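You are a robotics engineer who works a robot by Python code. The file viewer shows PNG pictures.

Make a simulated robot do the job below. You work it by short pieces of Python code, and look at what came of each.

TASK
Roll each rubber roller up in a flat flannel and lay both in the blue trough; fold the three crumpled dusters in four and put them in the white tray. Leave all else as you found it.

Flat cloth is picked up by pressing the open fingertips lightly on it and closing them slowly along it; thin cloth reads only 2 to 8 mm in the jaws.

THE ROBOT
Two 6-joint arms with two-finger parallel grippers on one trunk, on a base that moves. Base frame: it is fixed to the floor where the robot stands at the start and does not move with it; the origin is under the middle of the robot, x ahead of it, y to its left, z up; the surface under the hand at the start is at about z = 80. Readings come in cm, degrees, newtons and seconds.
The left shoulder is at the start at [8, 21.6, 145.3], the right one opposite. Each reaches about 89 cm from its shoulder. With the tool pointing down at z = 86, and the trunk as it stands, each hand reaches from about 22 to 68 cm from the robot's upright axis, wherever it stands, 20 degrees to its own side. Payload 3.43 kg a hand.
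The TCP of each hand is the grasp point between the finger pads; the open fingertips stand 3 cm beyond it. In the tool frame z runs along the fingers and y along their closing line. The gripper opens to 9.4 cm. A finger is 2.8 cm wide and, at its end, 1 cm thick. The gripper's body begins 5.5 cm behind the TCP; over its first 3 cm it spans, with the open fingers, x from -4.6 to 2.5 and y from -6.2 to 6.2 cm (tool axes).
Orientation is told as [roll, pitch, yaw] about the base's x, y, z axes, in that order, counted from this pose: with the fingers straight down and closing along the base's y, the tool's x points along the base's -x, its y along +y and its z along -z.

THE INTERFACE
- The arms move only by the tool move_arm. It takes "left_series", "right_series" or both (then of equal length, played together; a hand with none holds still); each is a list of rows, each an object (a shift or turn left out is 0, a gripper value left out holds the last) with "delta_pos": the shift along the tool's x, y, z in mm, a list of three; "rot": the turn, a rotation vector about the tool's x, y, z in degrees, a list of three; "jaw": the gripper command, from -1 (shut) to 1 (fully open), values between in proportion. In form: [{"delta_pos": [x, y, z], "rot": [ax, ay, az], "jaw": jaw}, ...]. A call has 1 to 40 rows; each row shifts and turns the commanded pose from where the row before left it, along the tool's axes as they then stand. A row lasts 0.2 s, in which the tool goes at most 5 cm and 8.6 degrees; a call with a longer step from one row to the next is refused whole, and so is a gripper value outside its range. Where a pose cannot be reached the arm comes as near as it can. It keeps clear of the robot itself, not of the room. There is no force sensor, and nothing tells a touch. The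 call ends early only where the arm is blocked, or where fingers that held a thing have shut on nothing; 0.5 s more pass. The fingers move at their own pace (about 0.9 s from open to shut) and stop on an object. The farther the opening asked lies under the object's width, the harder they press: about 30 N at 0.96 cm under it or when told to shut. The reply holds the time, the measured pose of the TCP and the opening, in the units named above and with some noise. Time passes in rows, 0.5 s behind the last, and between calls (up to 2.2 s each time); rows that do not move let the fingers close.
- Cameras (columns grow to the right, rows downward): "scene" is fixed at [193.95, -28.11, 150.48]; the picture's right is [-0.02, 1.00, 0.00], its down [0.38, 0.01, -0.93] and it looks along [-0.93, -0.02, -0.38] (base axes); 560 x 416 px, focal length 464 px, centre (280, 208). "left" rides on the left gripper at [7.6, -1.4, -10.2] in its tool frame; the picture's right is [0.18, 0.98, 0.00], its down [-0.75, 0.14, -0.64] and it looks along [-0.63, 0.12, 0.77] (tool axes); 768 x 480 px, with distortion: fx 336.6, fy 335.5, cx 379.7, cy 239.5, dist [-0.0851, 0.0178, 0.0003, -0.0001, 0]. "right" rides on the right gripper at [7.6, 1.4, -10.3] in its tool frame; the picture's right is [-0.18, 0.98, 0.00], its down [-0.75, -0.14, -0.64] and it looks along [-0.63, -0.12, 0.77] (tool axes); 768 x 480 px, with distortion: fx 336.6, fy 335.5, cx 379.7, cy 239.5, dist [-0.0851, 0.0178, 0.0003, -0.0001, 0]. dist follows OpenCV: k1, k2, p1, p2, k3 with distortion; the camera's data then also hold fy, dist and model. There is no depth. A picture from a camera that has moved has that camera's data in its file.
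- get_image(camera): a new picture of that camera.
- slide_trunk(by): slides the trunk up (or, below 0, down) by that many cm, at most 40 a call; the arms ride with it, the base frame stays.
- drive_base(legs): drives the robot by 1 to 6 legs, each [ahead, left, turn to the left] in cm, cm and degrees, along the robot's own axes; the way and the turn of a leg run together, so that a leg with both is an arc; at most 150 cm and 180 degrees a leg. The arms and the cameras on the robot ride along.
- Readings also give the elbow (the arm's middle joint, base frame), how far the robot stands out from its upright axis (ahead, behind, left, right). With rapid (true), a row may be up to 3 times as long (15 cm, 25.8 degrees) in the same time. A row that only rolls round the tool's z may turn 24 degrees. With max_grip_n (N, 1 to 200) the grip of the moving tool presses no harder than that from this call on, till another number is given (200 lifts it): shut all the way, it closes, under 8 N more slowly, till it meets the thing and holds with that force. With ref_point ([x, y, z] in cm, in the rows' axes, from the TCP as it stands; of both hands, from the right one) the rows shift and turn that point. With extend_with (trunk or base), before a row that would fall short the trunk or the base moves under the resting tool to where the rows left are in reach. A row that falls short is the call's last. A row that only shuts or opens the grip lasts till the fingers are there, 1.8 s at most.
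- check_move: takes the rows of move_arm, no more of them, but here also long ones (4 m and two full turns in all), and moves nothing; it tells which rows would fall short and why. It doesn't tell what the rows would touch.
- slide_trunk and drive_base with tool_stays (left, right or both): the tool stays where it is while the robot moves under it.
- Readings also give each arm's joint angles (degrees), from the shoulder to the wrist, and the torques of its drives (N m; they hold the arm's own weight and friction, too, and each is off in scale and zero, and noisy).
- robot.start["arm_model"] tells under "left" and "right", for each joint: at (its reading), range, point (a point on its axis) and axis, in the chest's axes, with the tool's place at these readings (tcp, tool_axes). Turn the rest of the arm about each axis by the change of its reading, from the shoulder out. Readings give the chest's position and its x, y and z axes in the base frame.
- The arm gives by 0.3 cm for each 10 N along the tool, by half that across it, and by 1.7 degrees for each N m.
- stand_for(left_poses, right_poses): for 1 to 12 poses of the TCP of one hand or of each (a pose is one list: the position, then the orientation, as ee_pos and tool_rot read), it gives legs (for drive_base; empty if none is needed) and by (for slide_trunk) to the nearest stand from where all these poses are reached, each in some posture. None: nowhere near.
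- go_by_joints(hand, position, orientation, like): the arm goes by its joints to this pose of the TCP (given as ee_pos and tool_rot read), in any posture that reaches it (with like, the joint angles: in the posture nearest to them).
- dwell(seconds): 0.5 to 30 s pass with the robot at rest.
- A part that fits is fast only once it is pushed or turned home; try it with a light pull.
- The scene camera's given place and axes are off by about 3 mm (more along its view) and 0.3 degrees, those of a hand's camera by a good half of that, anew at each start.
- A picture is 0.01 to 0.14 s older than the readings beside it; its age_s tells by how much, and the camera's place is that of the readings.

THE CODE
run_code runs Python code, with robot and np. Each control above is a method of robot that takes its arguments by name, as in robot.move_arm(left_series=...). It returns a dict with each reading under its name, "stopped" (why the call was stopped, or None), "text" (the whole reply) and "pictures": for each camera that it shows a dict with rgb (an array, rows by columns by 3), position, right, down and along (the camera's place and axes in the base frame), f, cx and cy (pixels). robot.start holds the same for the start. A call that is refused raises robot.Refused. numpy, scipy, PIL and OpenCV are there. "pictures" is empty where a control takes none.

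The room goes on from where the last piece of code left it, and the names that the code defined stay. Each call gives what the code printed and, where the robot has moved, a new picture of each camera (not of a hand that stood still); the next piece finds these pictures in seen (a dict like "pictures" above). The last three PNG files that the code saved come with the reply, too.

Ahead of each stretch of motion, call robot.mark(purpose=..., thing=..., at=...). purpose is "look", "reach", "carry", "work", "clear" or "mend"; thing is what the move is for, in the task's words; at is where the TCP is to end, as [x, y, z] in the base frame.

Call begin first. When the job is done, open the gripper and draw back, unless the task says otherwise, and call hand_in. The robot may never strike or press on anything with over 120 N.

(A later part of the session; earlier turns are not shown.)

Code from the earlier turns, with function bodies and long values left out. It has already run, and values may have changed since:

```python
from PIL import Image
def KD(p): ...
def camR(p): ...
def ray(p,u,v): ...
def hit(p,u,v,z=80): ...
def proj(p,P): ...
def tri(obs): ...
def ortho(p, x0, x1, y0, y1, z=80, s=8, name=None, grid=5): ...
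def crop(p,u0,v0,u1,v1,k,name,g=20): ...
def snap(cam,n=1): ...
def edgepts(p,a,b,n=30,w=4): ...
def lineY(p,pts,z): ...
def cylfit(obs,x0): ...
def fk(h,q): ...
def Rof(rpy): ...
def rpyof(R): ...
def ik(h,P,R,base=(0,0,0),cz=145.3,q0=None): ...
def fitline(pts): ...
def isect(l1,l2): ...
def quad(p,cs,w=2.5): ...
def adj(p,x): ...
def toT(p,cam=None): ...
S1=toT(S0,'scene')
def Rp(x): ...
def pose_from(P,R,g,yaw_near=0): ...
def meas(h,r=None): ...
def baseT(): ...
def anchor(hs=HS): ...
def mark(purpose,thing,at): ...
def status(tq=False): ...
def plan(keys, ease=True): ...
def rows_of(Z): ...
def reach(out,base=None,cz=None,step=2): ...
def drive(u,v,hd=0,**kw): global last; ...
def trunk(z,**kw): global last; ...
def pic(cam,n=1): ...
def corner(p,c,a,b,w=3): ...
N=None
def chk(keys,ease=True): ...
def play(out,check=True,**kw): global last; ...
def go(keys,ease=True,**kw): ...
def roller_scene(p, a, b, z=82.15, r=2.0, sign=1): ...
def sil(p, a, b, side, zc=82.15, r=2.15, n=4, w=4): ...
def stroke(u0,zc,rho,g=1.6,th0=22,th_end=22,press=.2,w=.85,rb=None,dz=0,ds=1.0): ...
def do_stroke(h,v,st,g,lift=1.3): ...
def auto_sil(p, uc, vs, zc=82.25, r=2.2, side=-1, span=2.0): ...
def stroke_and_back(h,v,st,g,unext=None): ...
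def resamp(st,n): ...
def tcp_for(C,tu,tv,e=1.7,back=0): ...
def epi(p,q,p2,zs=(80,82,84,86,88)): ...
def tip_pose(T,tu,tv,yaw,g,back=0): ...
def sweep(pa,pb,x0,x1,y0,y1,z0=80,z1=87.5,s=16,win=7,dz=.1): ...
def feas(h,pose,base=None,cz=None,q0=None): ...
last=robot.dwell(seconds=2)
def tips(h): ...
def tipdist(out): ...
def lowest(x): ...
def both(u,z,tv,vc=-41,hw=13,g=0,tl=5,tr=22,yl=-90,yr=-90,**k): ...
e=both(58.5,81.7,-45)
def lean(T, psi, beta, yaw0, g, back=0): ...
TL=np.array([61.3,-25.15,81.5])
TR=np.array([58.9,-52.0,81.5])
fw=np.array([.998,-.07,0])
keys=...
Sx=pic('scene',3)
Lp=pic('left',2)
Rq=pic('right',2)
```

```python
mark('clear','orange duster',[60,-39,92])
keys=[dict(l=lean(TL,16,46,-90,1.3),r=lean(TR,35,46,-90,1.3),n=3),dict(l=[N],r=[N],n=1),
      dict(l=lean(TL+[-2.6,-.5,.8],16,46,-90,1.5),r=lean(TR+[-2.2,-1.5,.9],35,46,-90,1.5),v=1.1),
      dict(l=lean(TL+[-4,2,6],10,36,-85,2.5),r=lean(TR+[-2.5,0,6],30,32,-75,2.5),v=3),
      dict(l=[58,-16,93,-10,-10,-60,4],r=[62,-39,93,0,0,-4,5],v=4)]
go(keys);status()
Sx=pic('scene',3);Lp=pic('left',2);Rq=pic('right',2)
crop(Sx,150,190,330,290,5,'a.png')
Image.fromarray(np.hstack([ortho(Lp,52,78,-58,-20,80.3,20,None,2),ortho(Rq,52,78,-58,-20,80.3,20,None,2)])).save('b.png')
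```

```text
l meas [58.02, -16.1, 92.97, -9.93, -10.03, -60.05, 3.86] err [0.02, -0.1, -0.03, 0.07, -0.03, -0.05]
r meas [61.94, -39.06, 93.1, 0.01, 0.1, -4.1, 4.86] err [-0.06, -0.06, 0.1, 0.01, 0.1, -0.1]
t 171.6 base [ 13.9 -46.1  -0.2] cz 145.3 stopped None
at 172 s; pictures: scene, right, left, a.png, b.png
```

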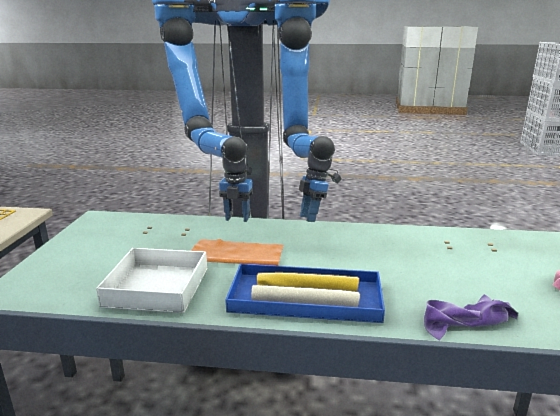

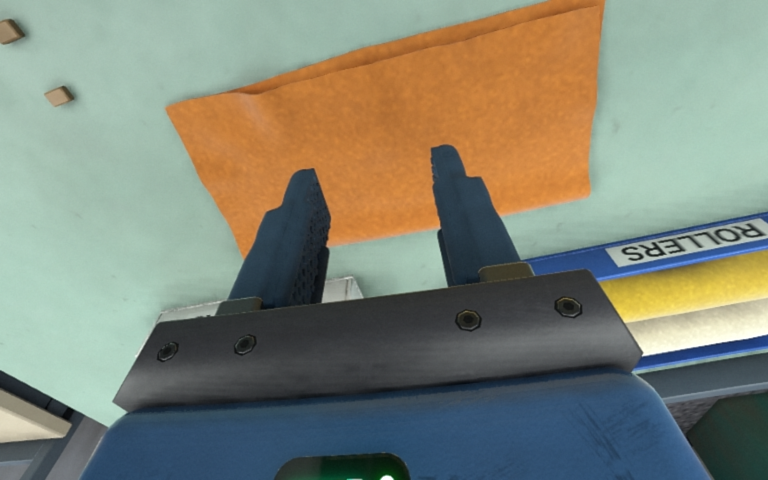

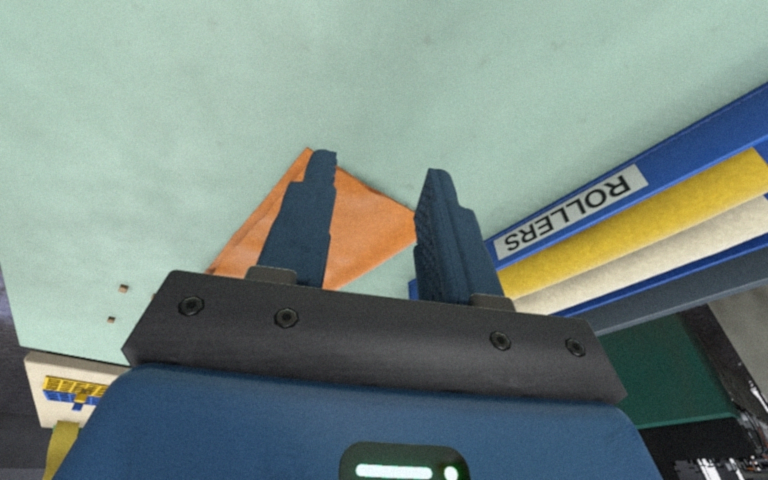

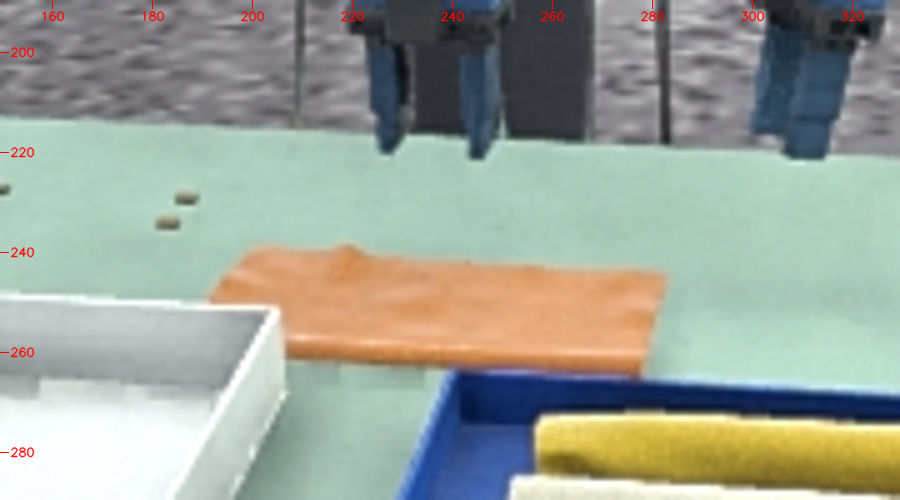

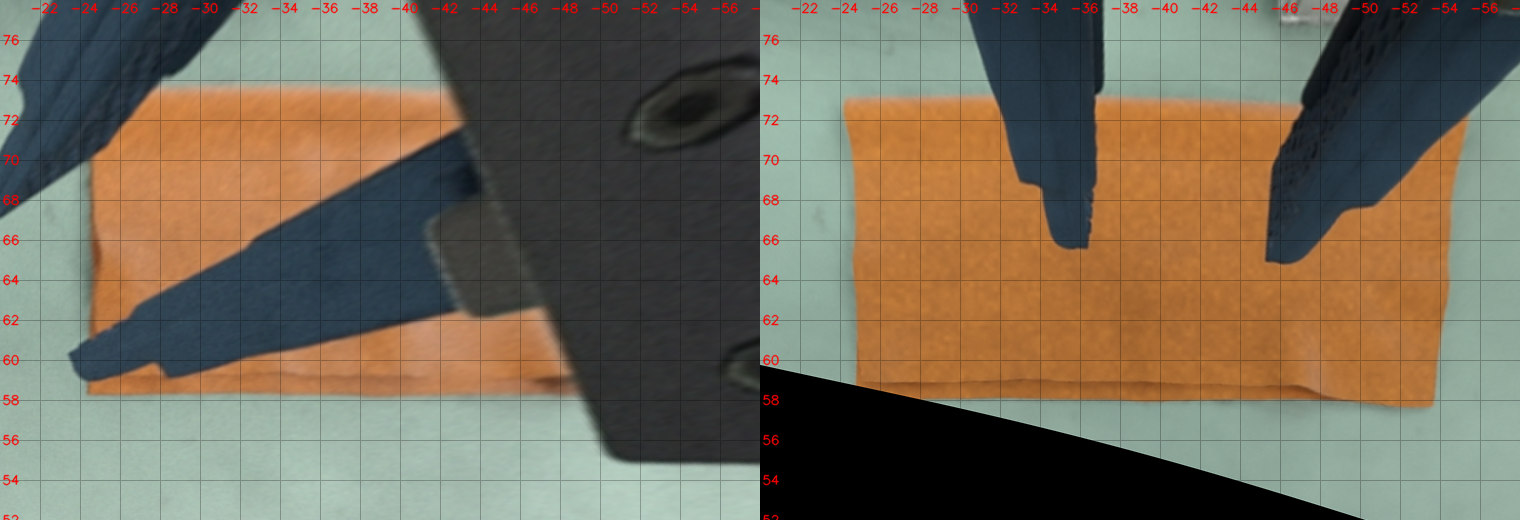

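```python
mark('reach','orange duster, middle of the strip',[65.2,-39.4,83])
go([dict(r=[65.2,-39.4,85,0,0,-1.5,5.2],v=3),dict(r=[N,N,83.6],n=1),dict(r=[N,N,82.92],n=2)]);status(True)
mark('work','fold the orange duster in four',[65.2,-39.4,88])
go([dict(r=[N]*6+[0],n=12),dict(r=[N],n=2)],ease=False);status(True)
Rq=pic('right',2);crop(pic('scene',3),150,190,330,290,5,'a.png')
```

```text
l meas [58.0, -16.1, 92.97, -9.88, -10.11, -60.03, 3.86] err [-0.0, -0.1, -0.03, 0.12, -0.11, -0.03] tq [-0.82, 5.06, 0.57, 10.04, 0.26, 0.36, 0.13]
r meas [65.18, -39.41, 83.2, -0.11, -0.2, -1.8, 5.16] err [-0.02, -0.01, 0.28, -0.11, -0.2, -0.3] tq [-0.33, 16.57, 0.33, 5.97, 0.01, 0.22, -0.15]
t 173.1 base [ 13.9 -46.   -0.2] cz 145.3 stopped None
l meas [58.01, -16.1, 92.97, -9.88, -10.11, -60.03, 3.86] err [0.01, -0.1, -0.03, 0.12, -0.11, -0.03] tq [-0.69, 4.66, 0.57, 9.8, 0.23, 0.32, 0.06]
r meas [65.27, -39.37, 83.19, 0.1, -0.2, -1.3, 1.16] err [0.07, 0.03, 0.27, 0.1, -0.2, 0.2] tq [-0.76, 15.1, 0.27, 5.79, 0.11, 0.1, -0.14]
t 183.6 base [ 13.9 -46.   -0.2] cz 145.3 stopped None
at 184 s; pictures: scene, right, a.png
```

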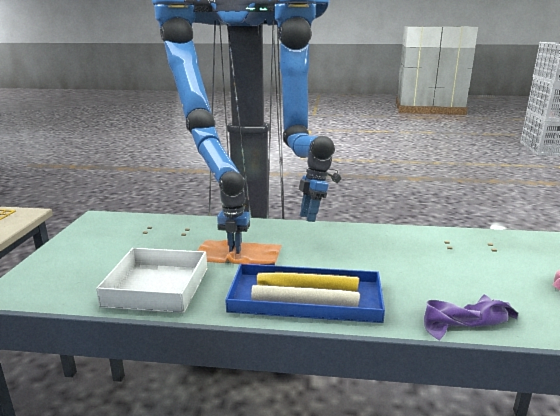

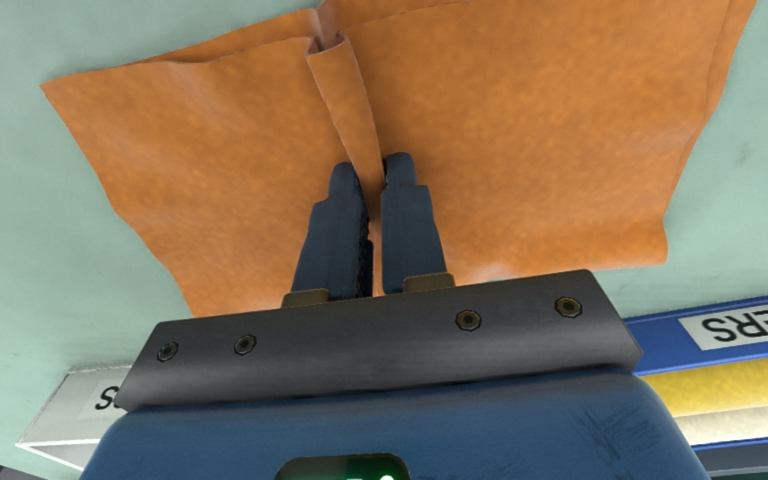

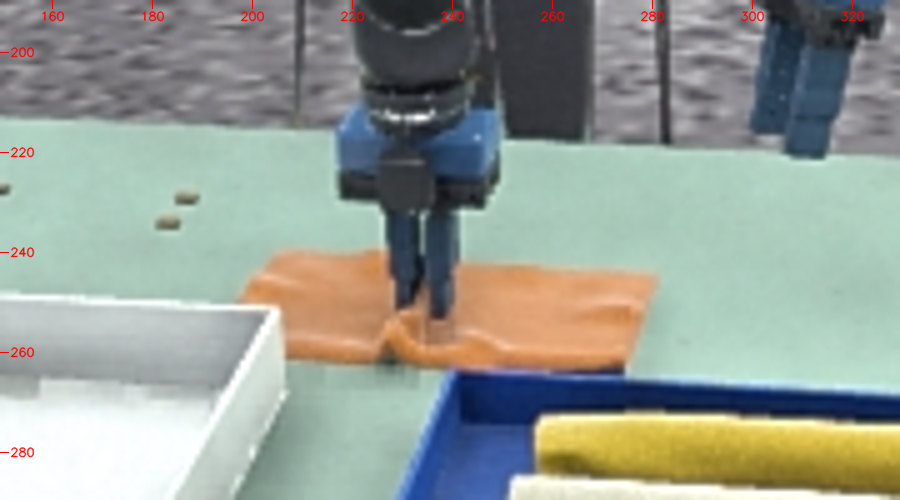

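```python
go([dict(r=[N,N,83.6],n=3),dict(r=[N,N,87.5],v=1.2)]);status(True)
Rq=pic('right',2);crop(pic('scene',3),150,190,330,290,5,'a.png')
```

```text
l meas [58.04, -16.08, 92.95, -9.93, -10.03, -60.05, 3.86] err [0.04, -0.08, -0.05, 0.07, -0.03, -0.05] tq [-1.6, 4.63, 0.59, 10.24, 0.24, 0.32, 0.08]
r meas [65.21, -39.42, 87.54, 0.1, -0.1, -1.3, 1.16] err [0.01, -0.02, 0.04, 0.1, -0.1, 0.2] tq [-0.62, 17.32, 0.36, 7.13, -0.02, 0.01, -0.13]
t 185.4 base [ 14.  -46.   -0.2] cz 145.3 stopped None
at 186 s; pictures: scene, right, a.png
```

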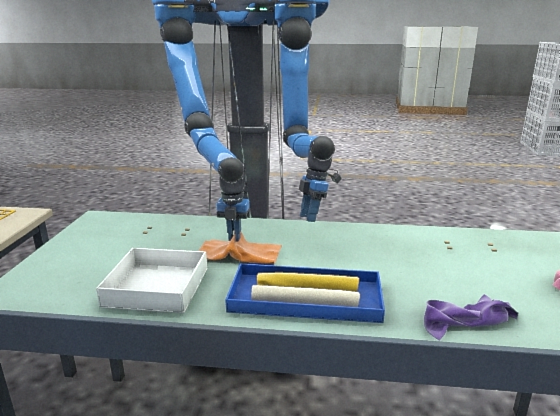

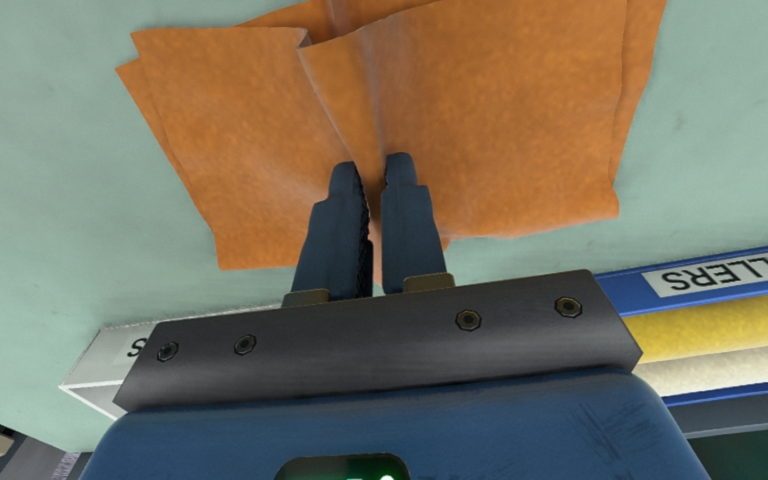

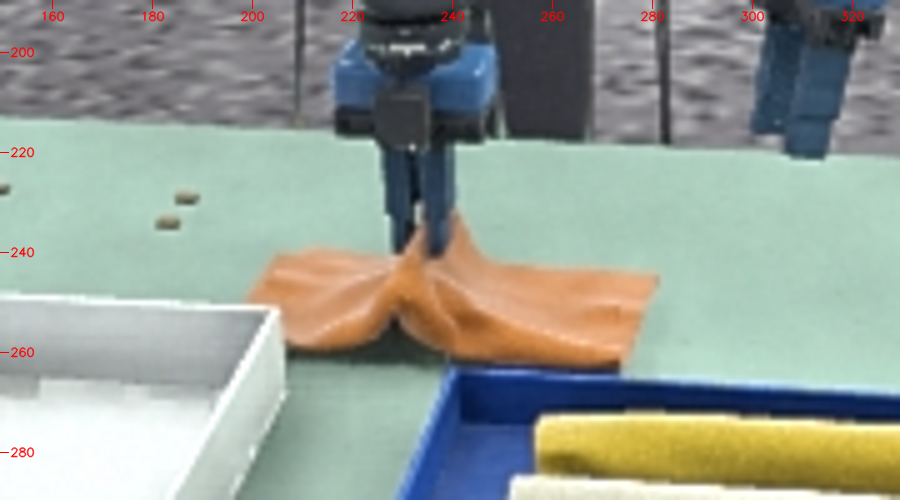

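```python
Rq=pic('right',6);crop(Rq,240,0,480,300,4,'a.png')
Lp=pic('left',4);crop(Lp,190,120,440,310,5,'b.png')
```

```text
at 186 s; pictures: a.png, b.png
```

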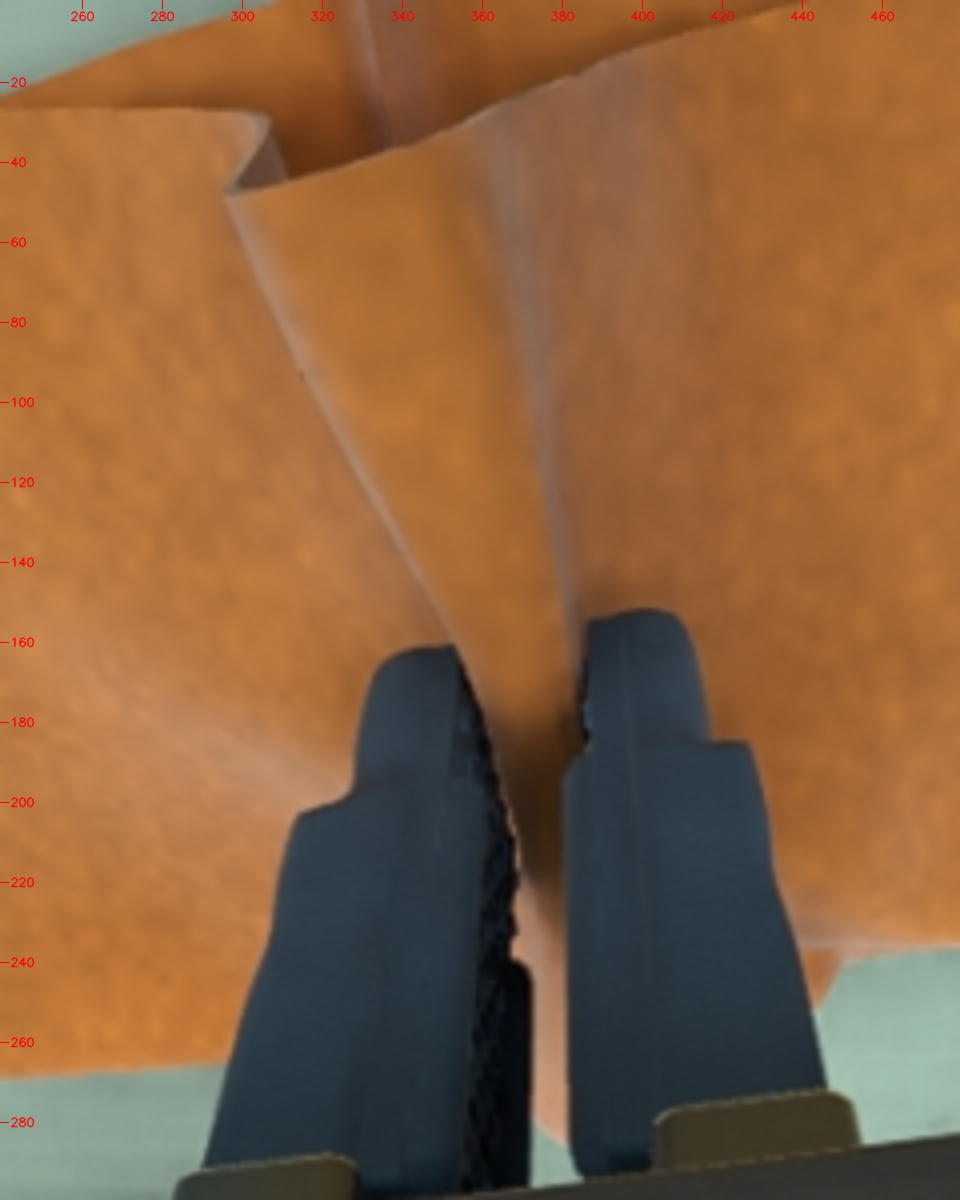

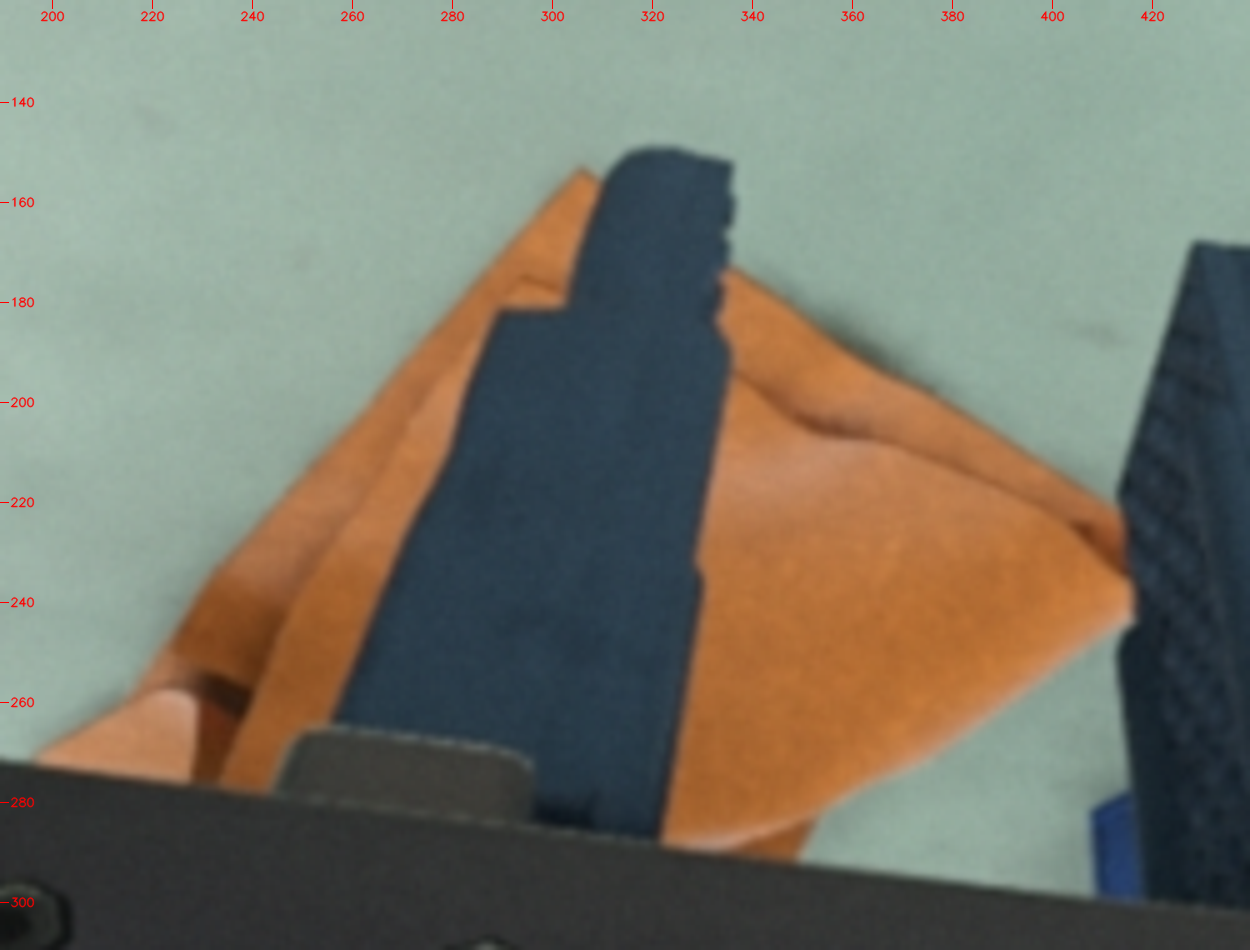

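```python
mark('mend','orange duster',[65.2,-39.4,83])
go([dict(r=[N,N,84],v=1.5),dict(r=[N,N,83.1],n=2),dict(r=[N,N,83.05,N,N,N,4.5],n=4),dict(r=[N,N,83.1,N,N,N,9.0],n=5),dict(r=[N,N,83.15],n=2),dict(r=[62.5,N,91],v=2.5)],ease=False);status(True)
Rq=pic('right',2);crop(pic('scene',3),150,190,330,290,5,'a.png');ortho(Rq,52,78,-58,-20,80.3,24,'b.png',2)
```

```text
l meas [58.04, -16.08, 92.92, -9.93, -10.03, -60.05, 3.86] err [0.04, -0.08, -0.08, 0.07, -0.03, -0.05] tq [-0.97, 4.56, 0.35, 10.58, 0.28, 0.35, 0.11]
r meas [62.44, -39.45, 91.01, -0.1, -0.2, -1.3, 9.04] err [-0.06, -0.05, 0.01, -0.1, -0.2, 0.2] tq [-0.05, 15.9, 0.26, 7.3, 0.03, -0.01, -0.19]
t 190.5 base [ 13.9 -46.   -0.2] cz 145.3 stopped None
at 191 s; pictures: scene, right, a.png, b.png
```

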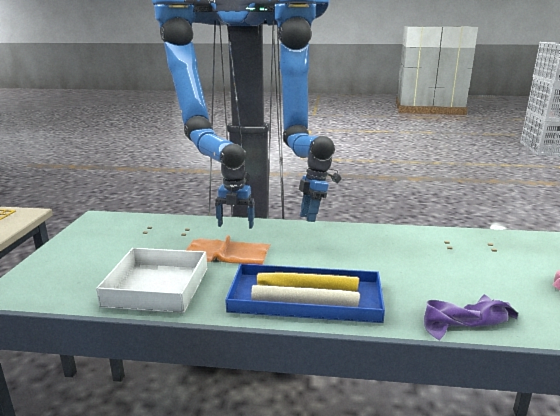

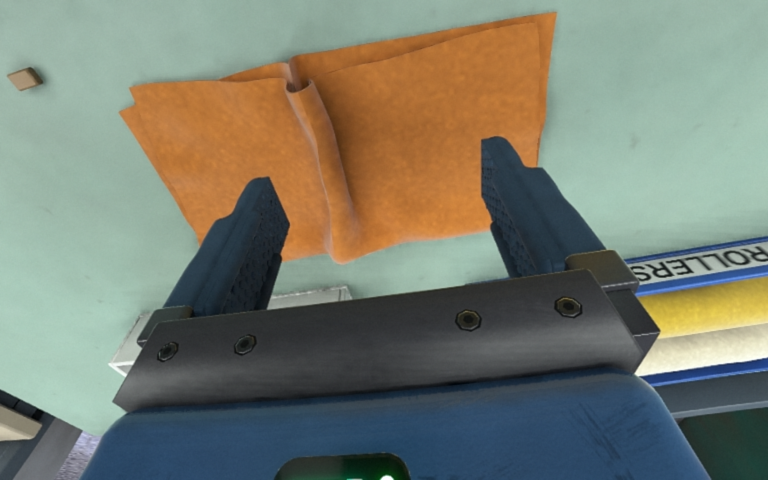

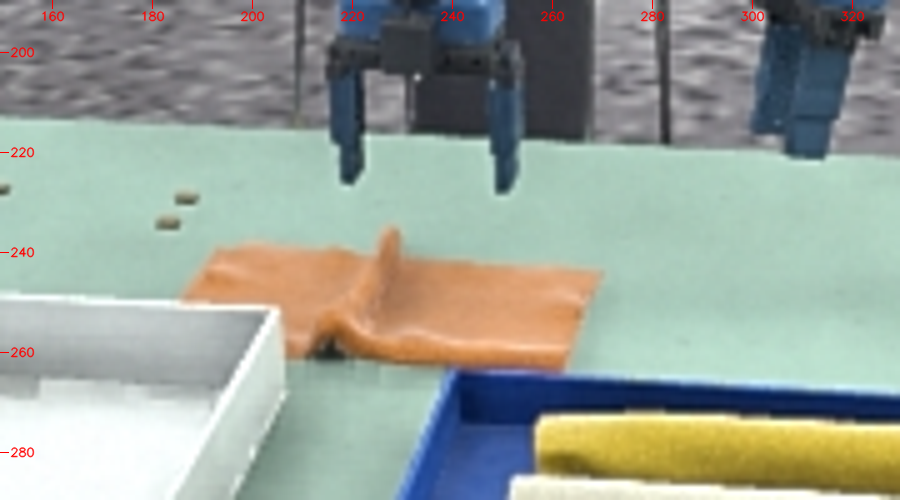

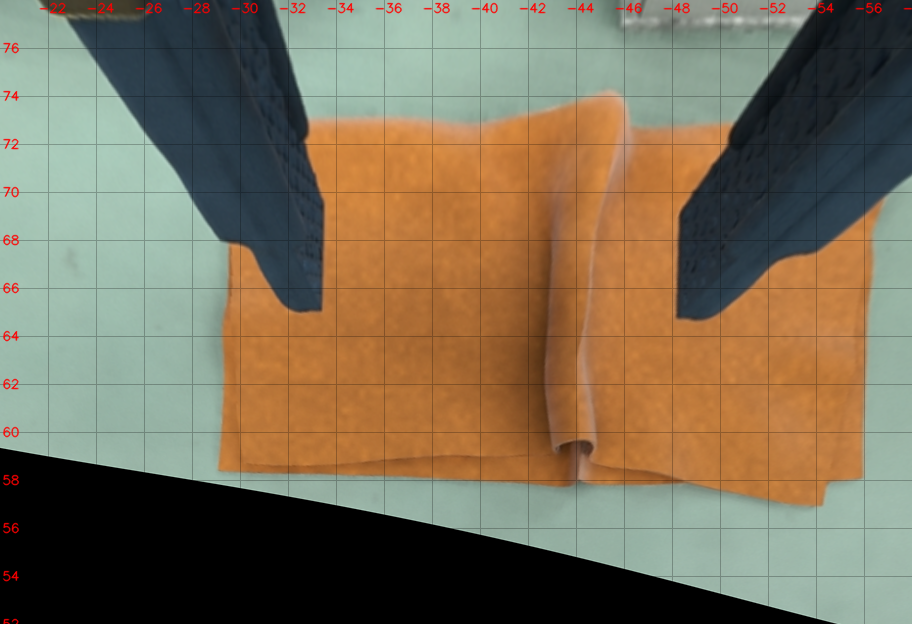

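```python
mark('work','fold the orange duster in four',[64.5,-42.4,83])
go([dict(r=[64.6,-42.4,85.5,0,0,-1.5,7.6],v=3),dict(r=[N,N,83.6],n=2),dict(r=[N,N,82.82],n=2)]);status(True)
go([dict(r=[64.4,N,82.85,N,N,N,3.2],n=8)],ease=False)
a=crop(pic('right',2),200,0,520,300,2,None);print(last['right_finger_gap'],last['t'])
go([dict(r=[64.2,N,82.95,N,N,N,0],n=5),dict(r=[N],n=2)],ease=False);status(True)
b=crop(pic('right',2),200,0,520,300,2,None);Image.fromarray(np.hstack([a,b])).save('b.png');crop(pic('scene',3),150,190,330,290,5,'a.png')
```

```text
l meas [57.95, -16.09, 92.96, -9.88, -10.11, -60.03, 3.86] err [-0.05, -0.09, -0.04, 0.12, -0.11, -0.03] tq [-0.58, 4.28, 0.22, 9.71, 0.27, 0.38, 0.11]
r meas [64.64, -42.48, 83.18, -0.0, -0.1, -1.4, 7.56] err [0.04, -0.08, 0.36, -0.0, -0.1, 0.1] tq [-1.01, 13.51, 0.31, 5.34, 0.19, 0.26, -0.15]
t 192.2 base [ 13.8 -46.   -0.2] cz 145.3 stopped None
3.21 200.6
l meas [58.02, -16.1, 92.94, -9.88, -10.11, -60.03, 3.86] err [0.02, -0.1, -0.06, 0.12, -0.11, -0.03] tq [-0.86, 4.6, 0.59, 10.03, 0.31, 0.31, 0.14]
r meas [64.38, -42.4, 83.19, -0.1, -0.1, -1.3, 1.38] err [0.18, 0.0, 0.24, -0.1, -0.1, 0.2] tq [-1.0, 12.82, 0.27, 5.28, 0.26, -0.18, -0.16]
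t 203.2 base [ 13.9 -46.   -0.2] cz 145.3 stopped None
at 203 s; pictures: scene, right, b.png, a.png
```

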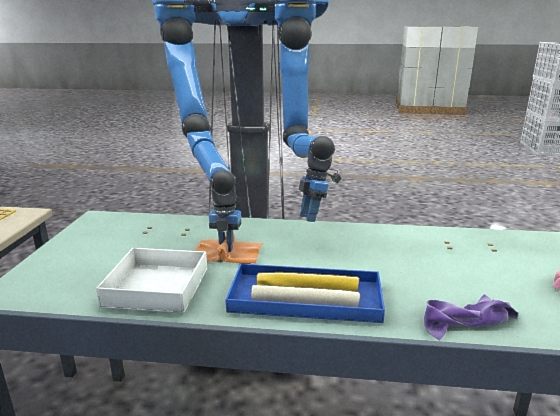

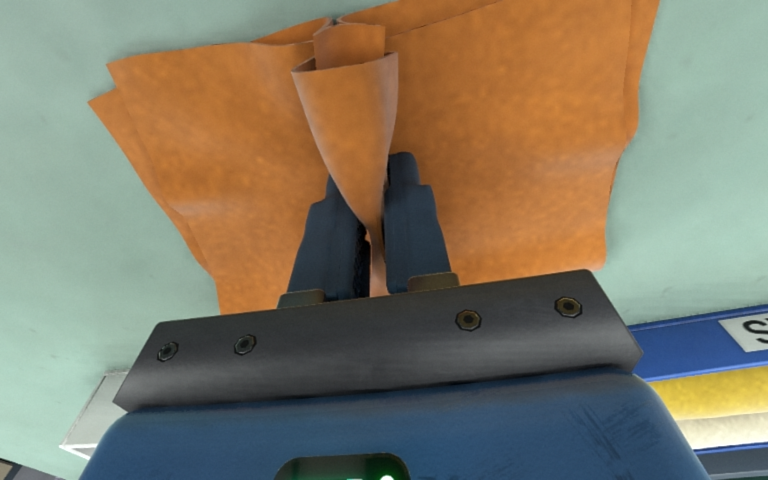

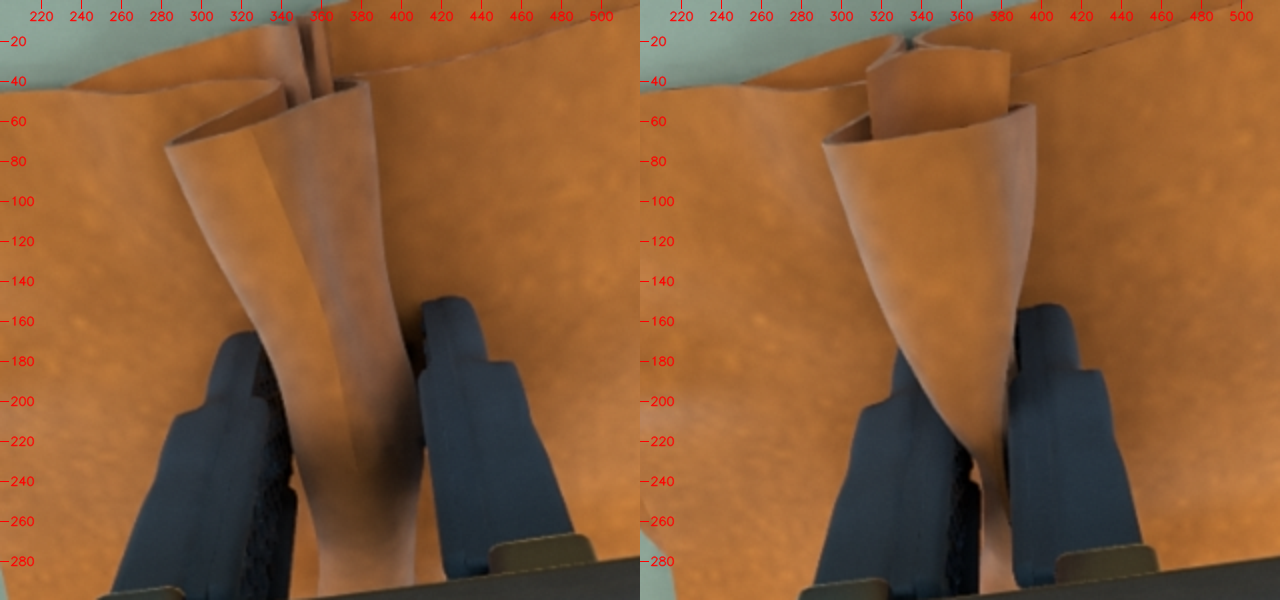

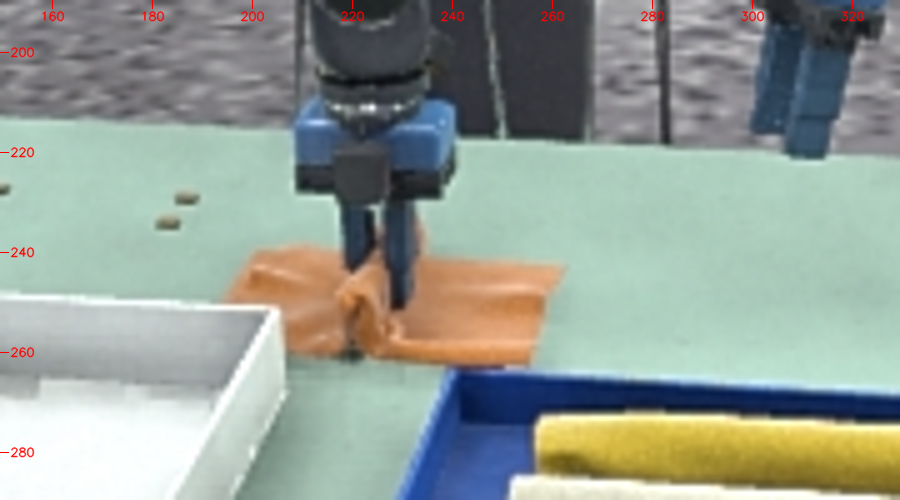

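```python
go([dict(r=[N,N,83.8],n=2),dict(r=[N,N,89],v=1.3)]);status(True)
Rq=pic('right',2);crop(pic('scene',3),150,190,330,290,5,'a.png')
```

```text
l meas [58.03, -16.09, 92.93, -9.93, -10.03, -60.05, 3.86] err [0.03, -0.09, -0.07, 0.07, -0.03, -0.05] tq [-0.89, 4.78, 0.14, 10.31, 0.22, 0.39, 0.1]
r meas [64.25, -42.47, 89.03, -0.1, 0.2, -1.3, 1.38] err [0.05, -0.07, 0.03, -0.1, 0.2, 0.2] tq [-0.52, 15.07, 0.26, 7.87, 0.0, -0.08, -0.12]
t 204.9 base [ 13.9 -46.   -0.2] cz 145.3 stopped None
at 205 s; pictures: scene, right, a.png
```

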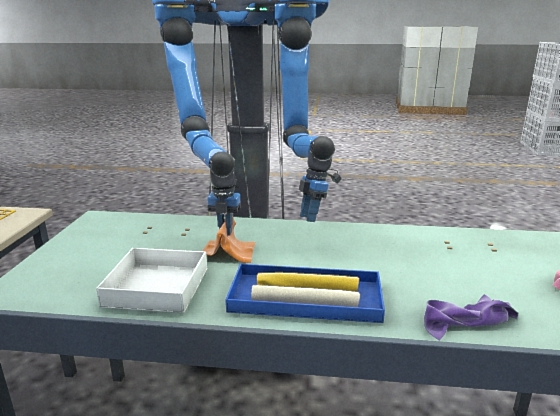

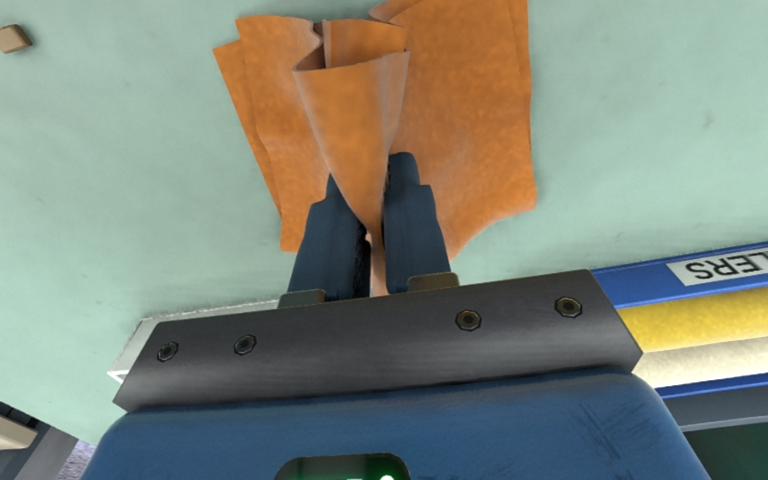

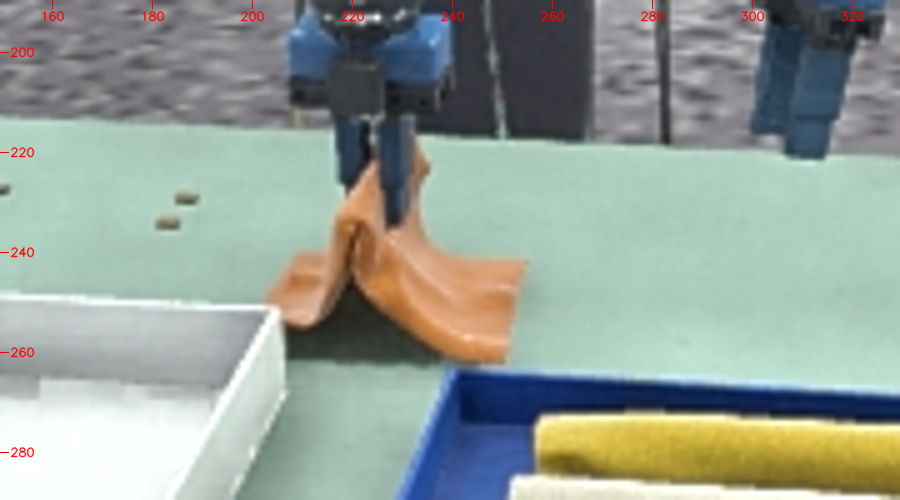

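```python
mark('carry','folded orange duster to the white tray',[84,-57,86])
go([dict(r=tip_pose([64.5,-42.5,93],0,-3,2,0),v=2),dict(r=tip_pose([72,-50,99.5],0,-25,65,0),v=3)]);status()
Rq=pic('right',2);crop(pic('scene',3),130,170,310,290,6,'a.png')
print('tray',[hit(S1,*q,86).round(1) for q in[(132.5,248),(205,251.5),(181.5,293.5),(96.5,287.5)]],[hit(S1,*q,80).round(1) for q in[(183.5,311.5),(100,306),(206.5,268)]])
```

```text
l meas [58.05, -16.08, 92.91, -9.93, -10.03, -60.05, 3.86] err [0.05, -0.08, -0.09, 0.07, -0.03, -0.05]
r meas [70.81, -50.1, 102.2, 0.11, -24.9, 65.12, 0.7] err [0.07, -0.1, -0.02, 0.11, 0.1, 0.12]
t 208.5 base [ 14.  -46.   -0.2] cz 145.3 stopped None
tray [array([ 77.7, -68.1,  86. ]), array([ 77.4, -45.6,  86. ]), array([100.2, -45.4,  86. ]), array([100. , -68.2,  86. ])] [array([ 99.4, -45.7,  80. ]), array([ 99.5, -68.4,  80. ]), array([ 76.7, -45.8,  80. ])]
at 210 s; pictures: scene, right, a.png
```

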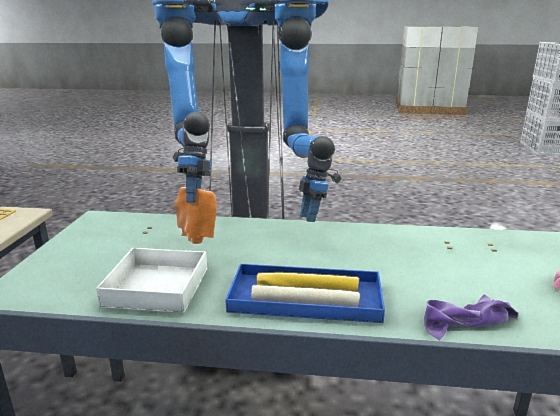

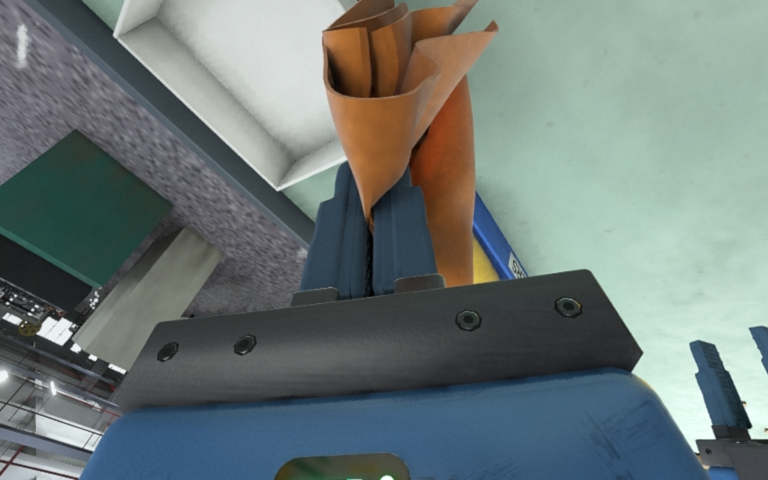

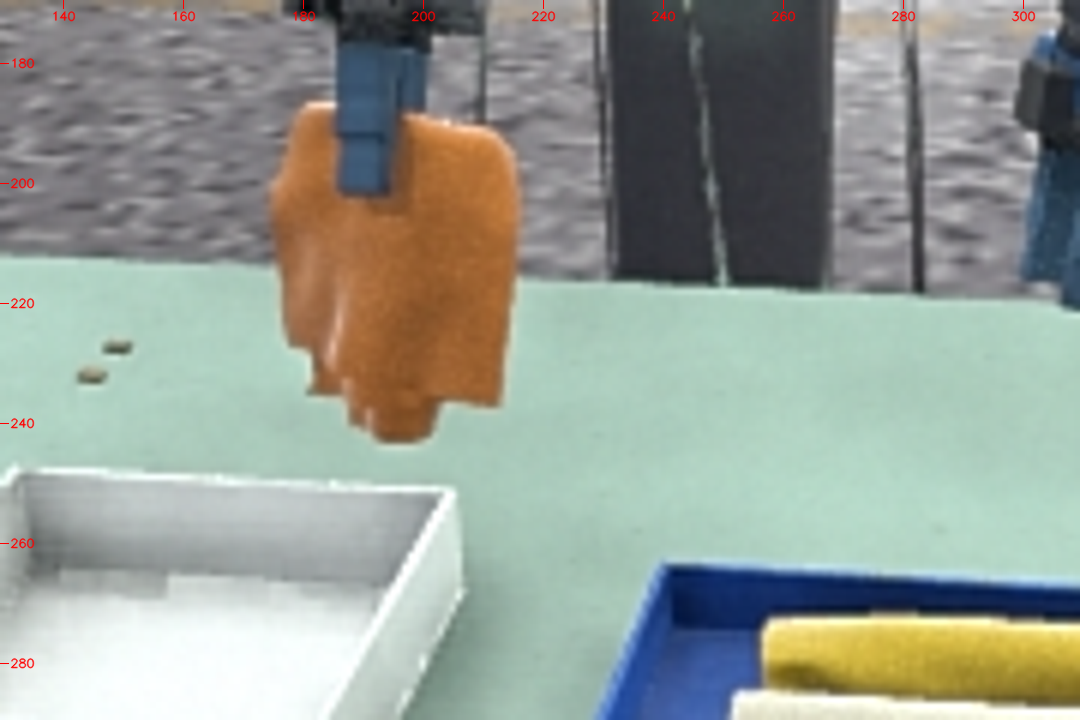

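```python
drive(15,-46,30,tool_stays='right');status()
def tp(u,z,v=-58,b=35,g=0): return tip_pose([u,v,z],0,-b,90,g)
keys=[dict(r=tp(95,99.5),v=3.5),dict(r=tp(103,97.5),v=2.5),dict(r=tp(102.3,92.5),v=1.8),dict(r=tp(97.5,88.8),v=1.6),dict(r=tp(93.5,84.6),v=1.5),dict(r=tp(90.5,82.8),v=1.3)]
print(lowest(np.array(tp(85,82.3))))
go(keys);status(True)
Rq=pic('right',2);crop(pic('scene',3),70,200,250,320,6,'a.png')
```

```text
l meas [37.72, 2.22, 92.91, -3.47, -13.68, -29.55, 3.86] err [0.0, 0.0, 0.0, 0.0, 0.0, 0.0]
r meas [70.77, -49.77, 102.24, 0.32, -24.85, 65.31, 0.7] err [0.0, 0.0, 0.0, 0.0, 0.0, 0.0]
t 214.5 base [ 14.9 -46.   30.3] cz 145.3 stopped None
(81.73, 85.71)
l meas [37.73, 2.2, 92.92, -3.47, -13.68, -29.55, 3.86] err [0.01, -0.02, 0.01, 0.0, 0.0, 0.0] tq [-0.97, 4.45, 0.29, 10.26, 0.23, 0.29, 0.06]
r meas [88.77, -58.04, 85.26, 0.11, -34.9, 89.84, 0.7] err [-0.01, -0.04, 0.0, 0.11, 0.1, -0.16] tq [-0.67, 13.83, 0.31, 7.86, -0.14, 0.79, -0.14]
t 220.3 base [ 14.9 -46.   30.3] cz 145.3 stopped None
at 220 s; pictures: scene, right, left, a.png
```

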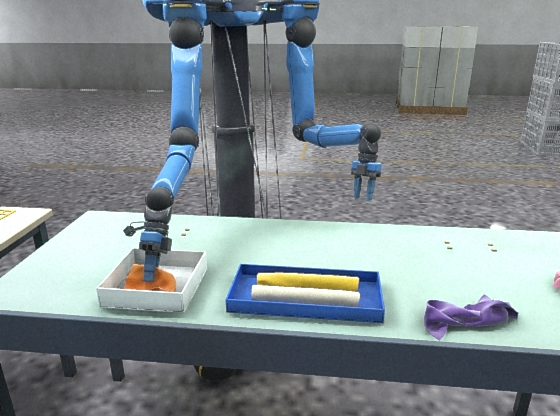

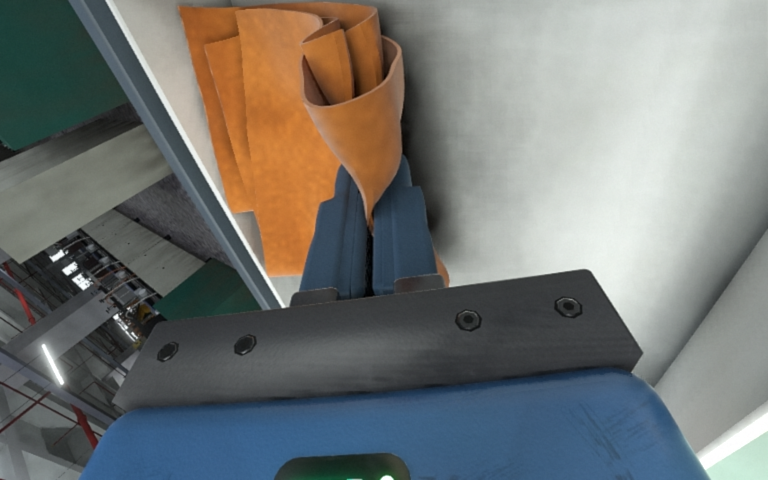

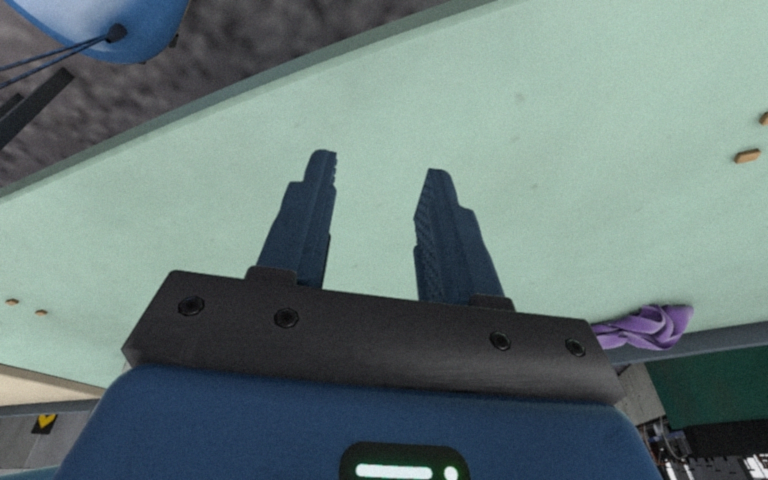

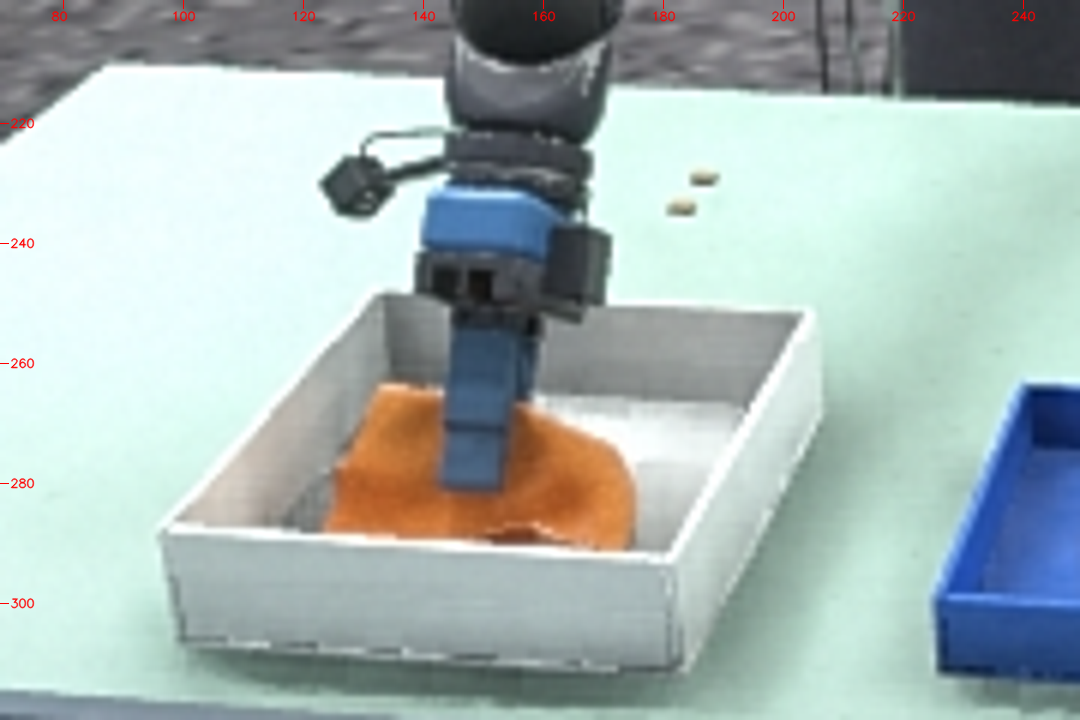

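```python
go([dict(r=tp(85.6,82.2,b=36),v=1.3)])
a=crop(pic('right',2),100,0,520,300,2,None)
mark('clear','folded orange duster',tip_pose([78,-58,94],0,-25,90,3))
go([dict(r=tp(85.7,82.6,b=36,g=3.0),n=4),dict(r=tp(82.3,87.0,b=36,g=3.4),v=1.4),dict(r=tp(80,93,b=15,g=3.4),v=3)]);status()
Rq=pic('right',2);b=crop(Rq,100,0,520,300,2,None);Image.fromarray(np.hstack([a,b])).save('b.png');crop(pic('scene',3),70,230,250,320,6,'a.png')
ortho(Rq,76,101,-69,-44,81,28,'c.png',2)
```

```text
l meas [37.75, 2.2, 92.92, -3.47, -13.68, -29.55, 3.86] err [0.03, -0.02, 0.01, 0.0, 0.0, 0.0]
r meas [79.27, -58.06, 95.87, -0.05, -15.1, 89.8, 3.29] err [0.05, -0.06, -0.03, -0.05, -0.1, -0.2]
t 225.3 base [ 14.9 -46.   30.3] cz 145.3 stopped None
at 225 s; pictures: scene, right, b.png, a.png, c.png
```

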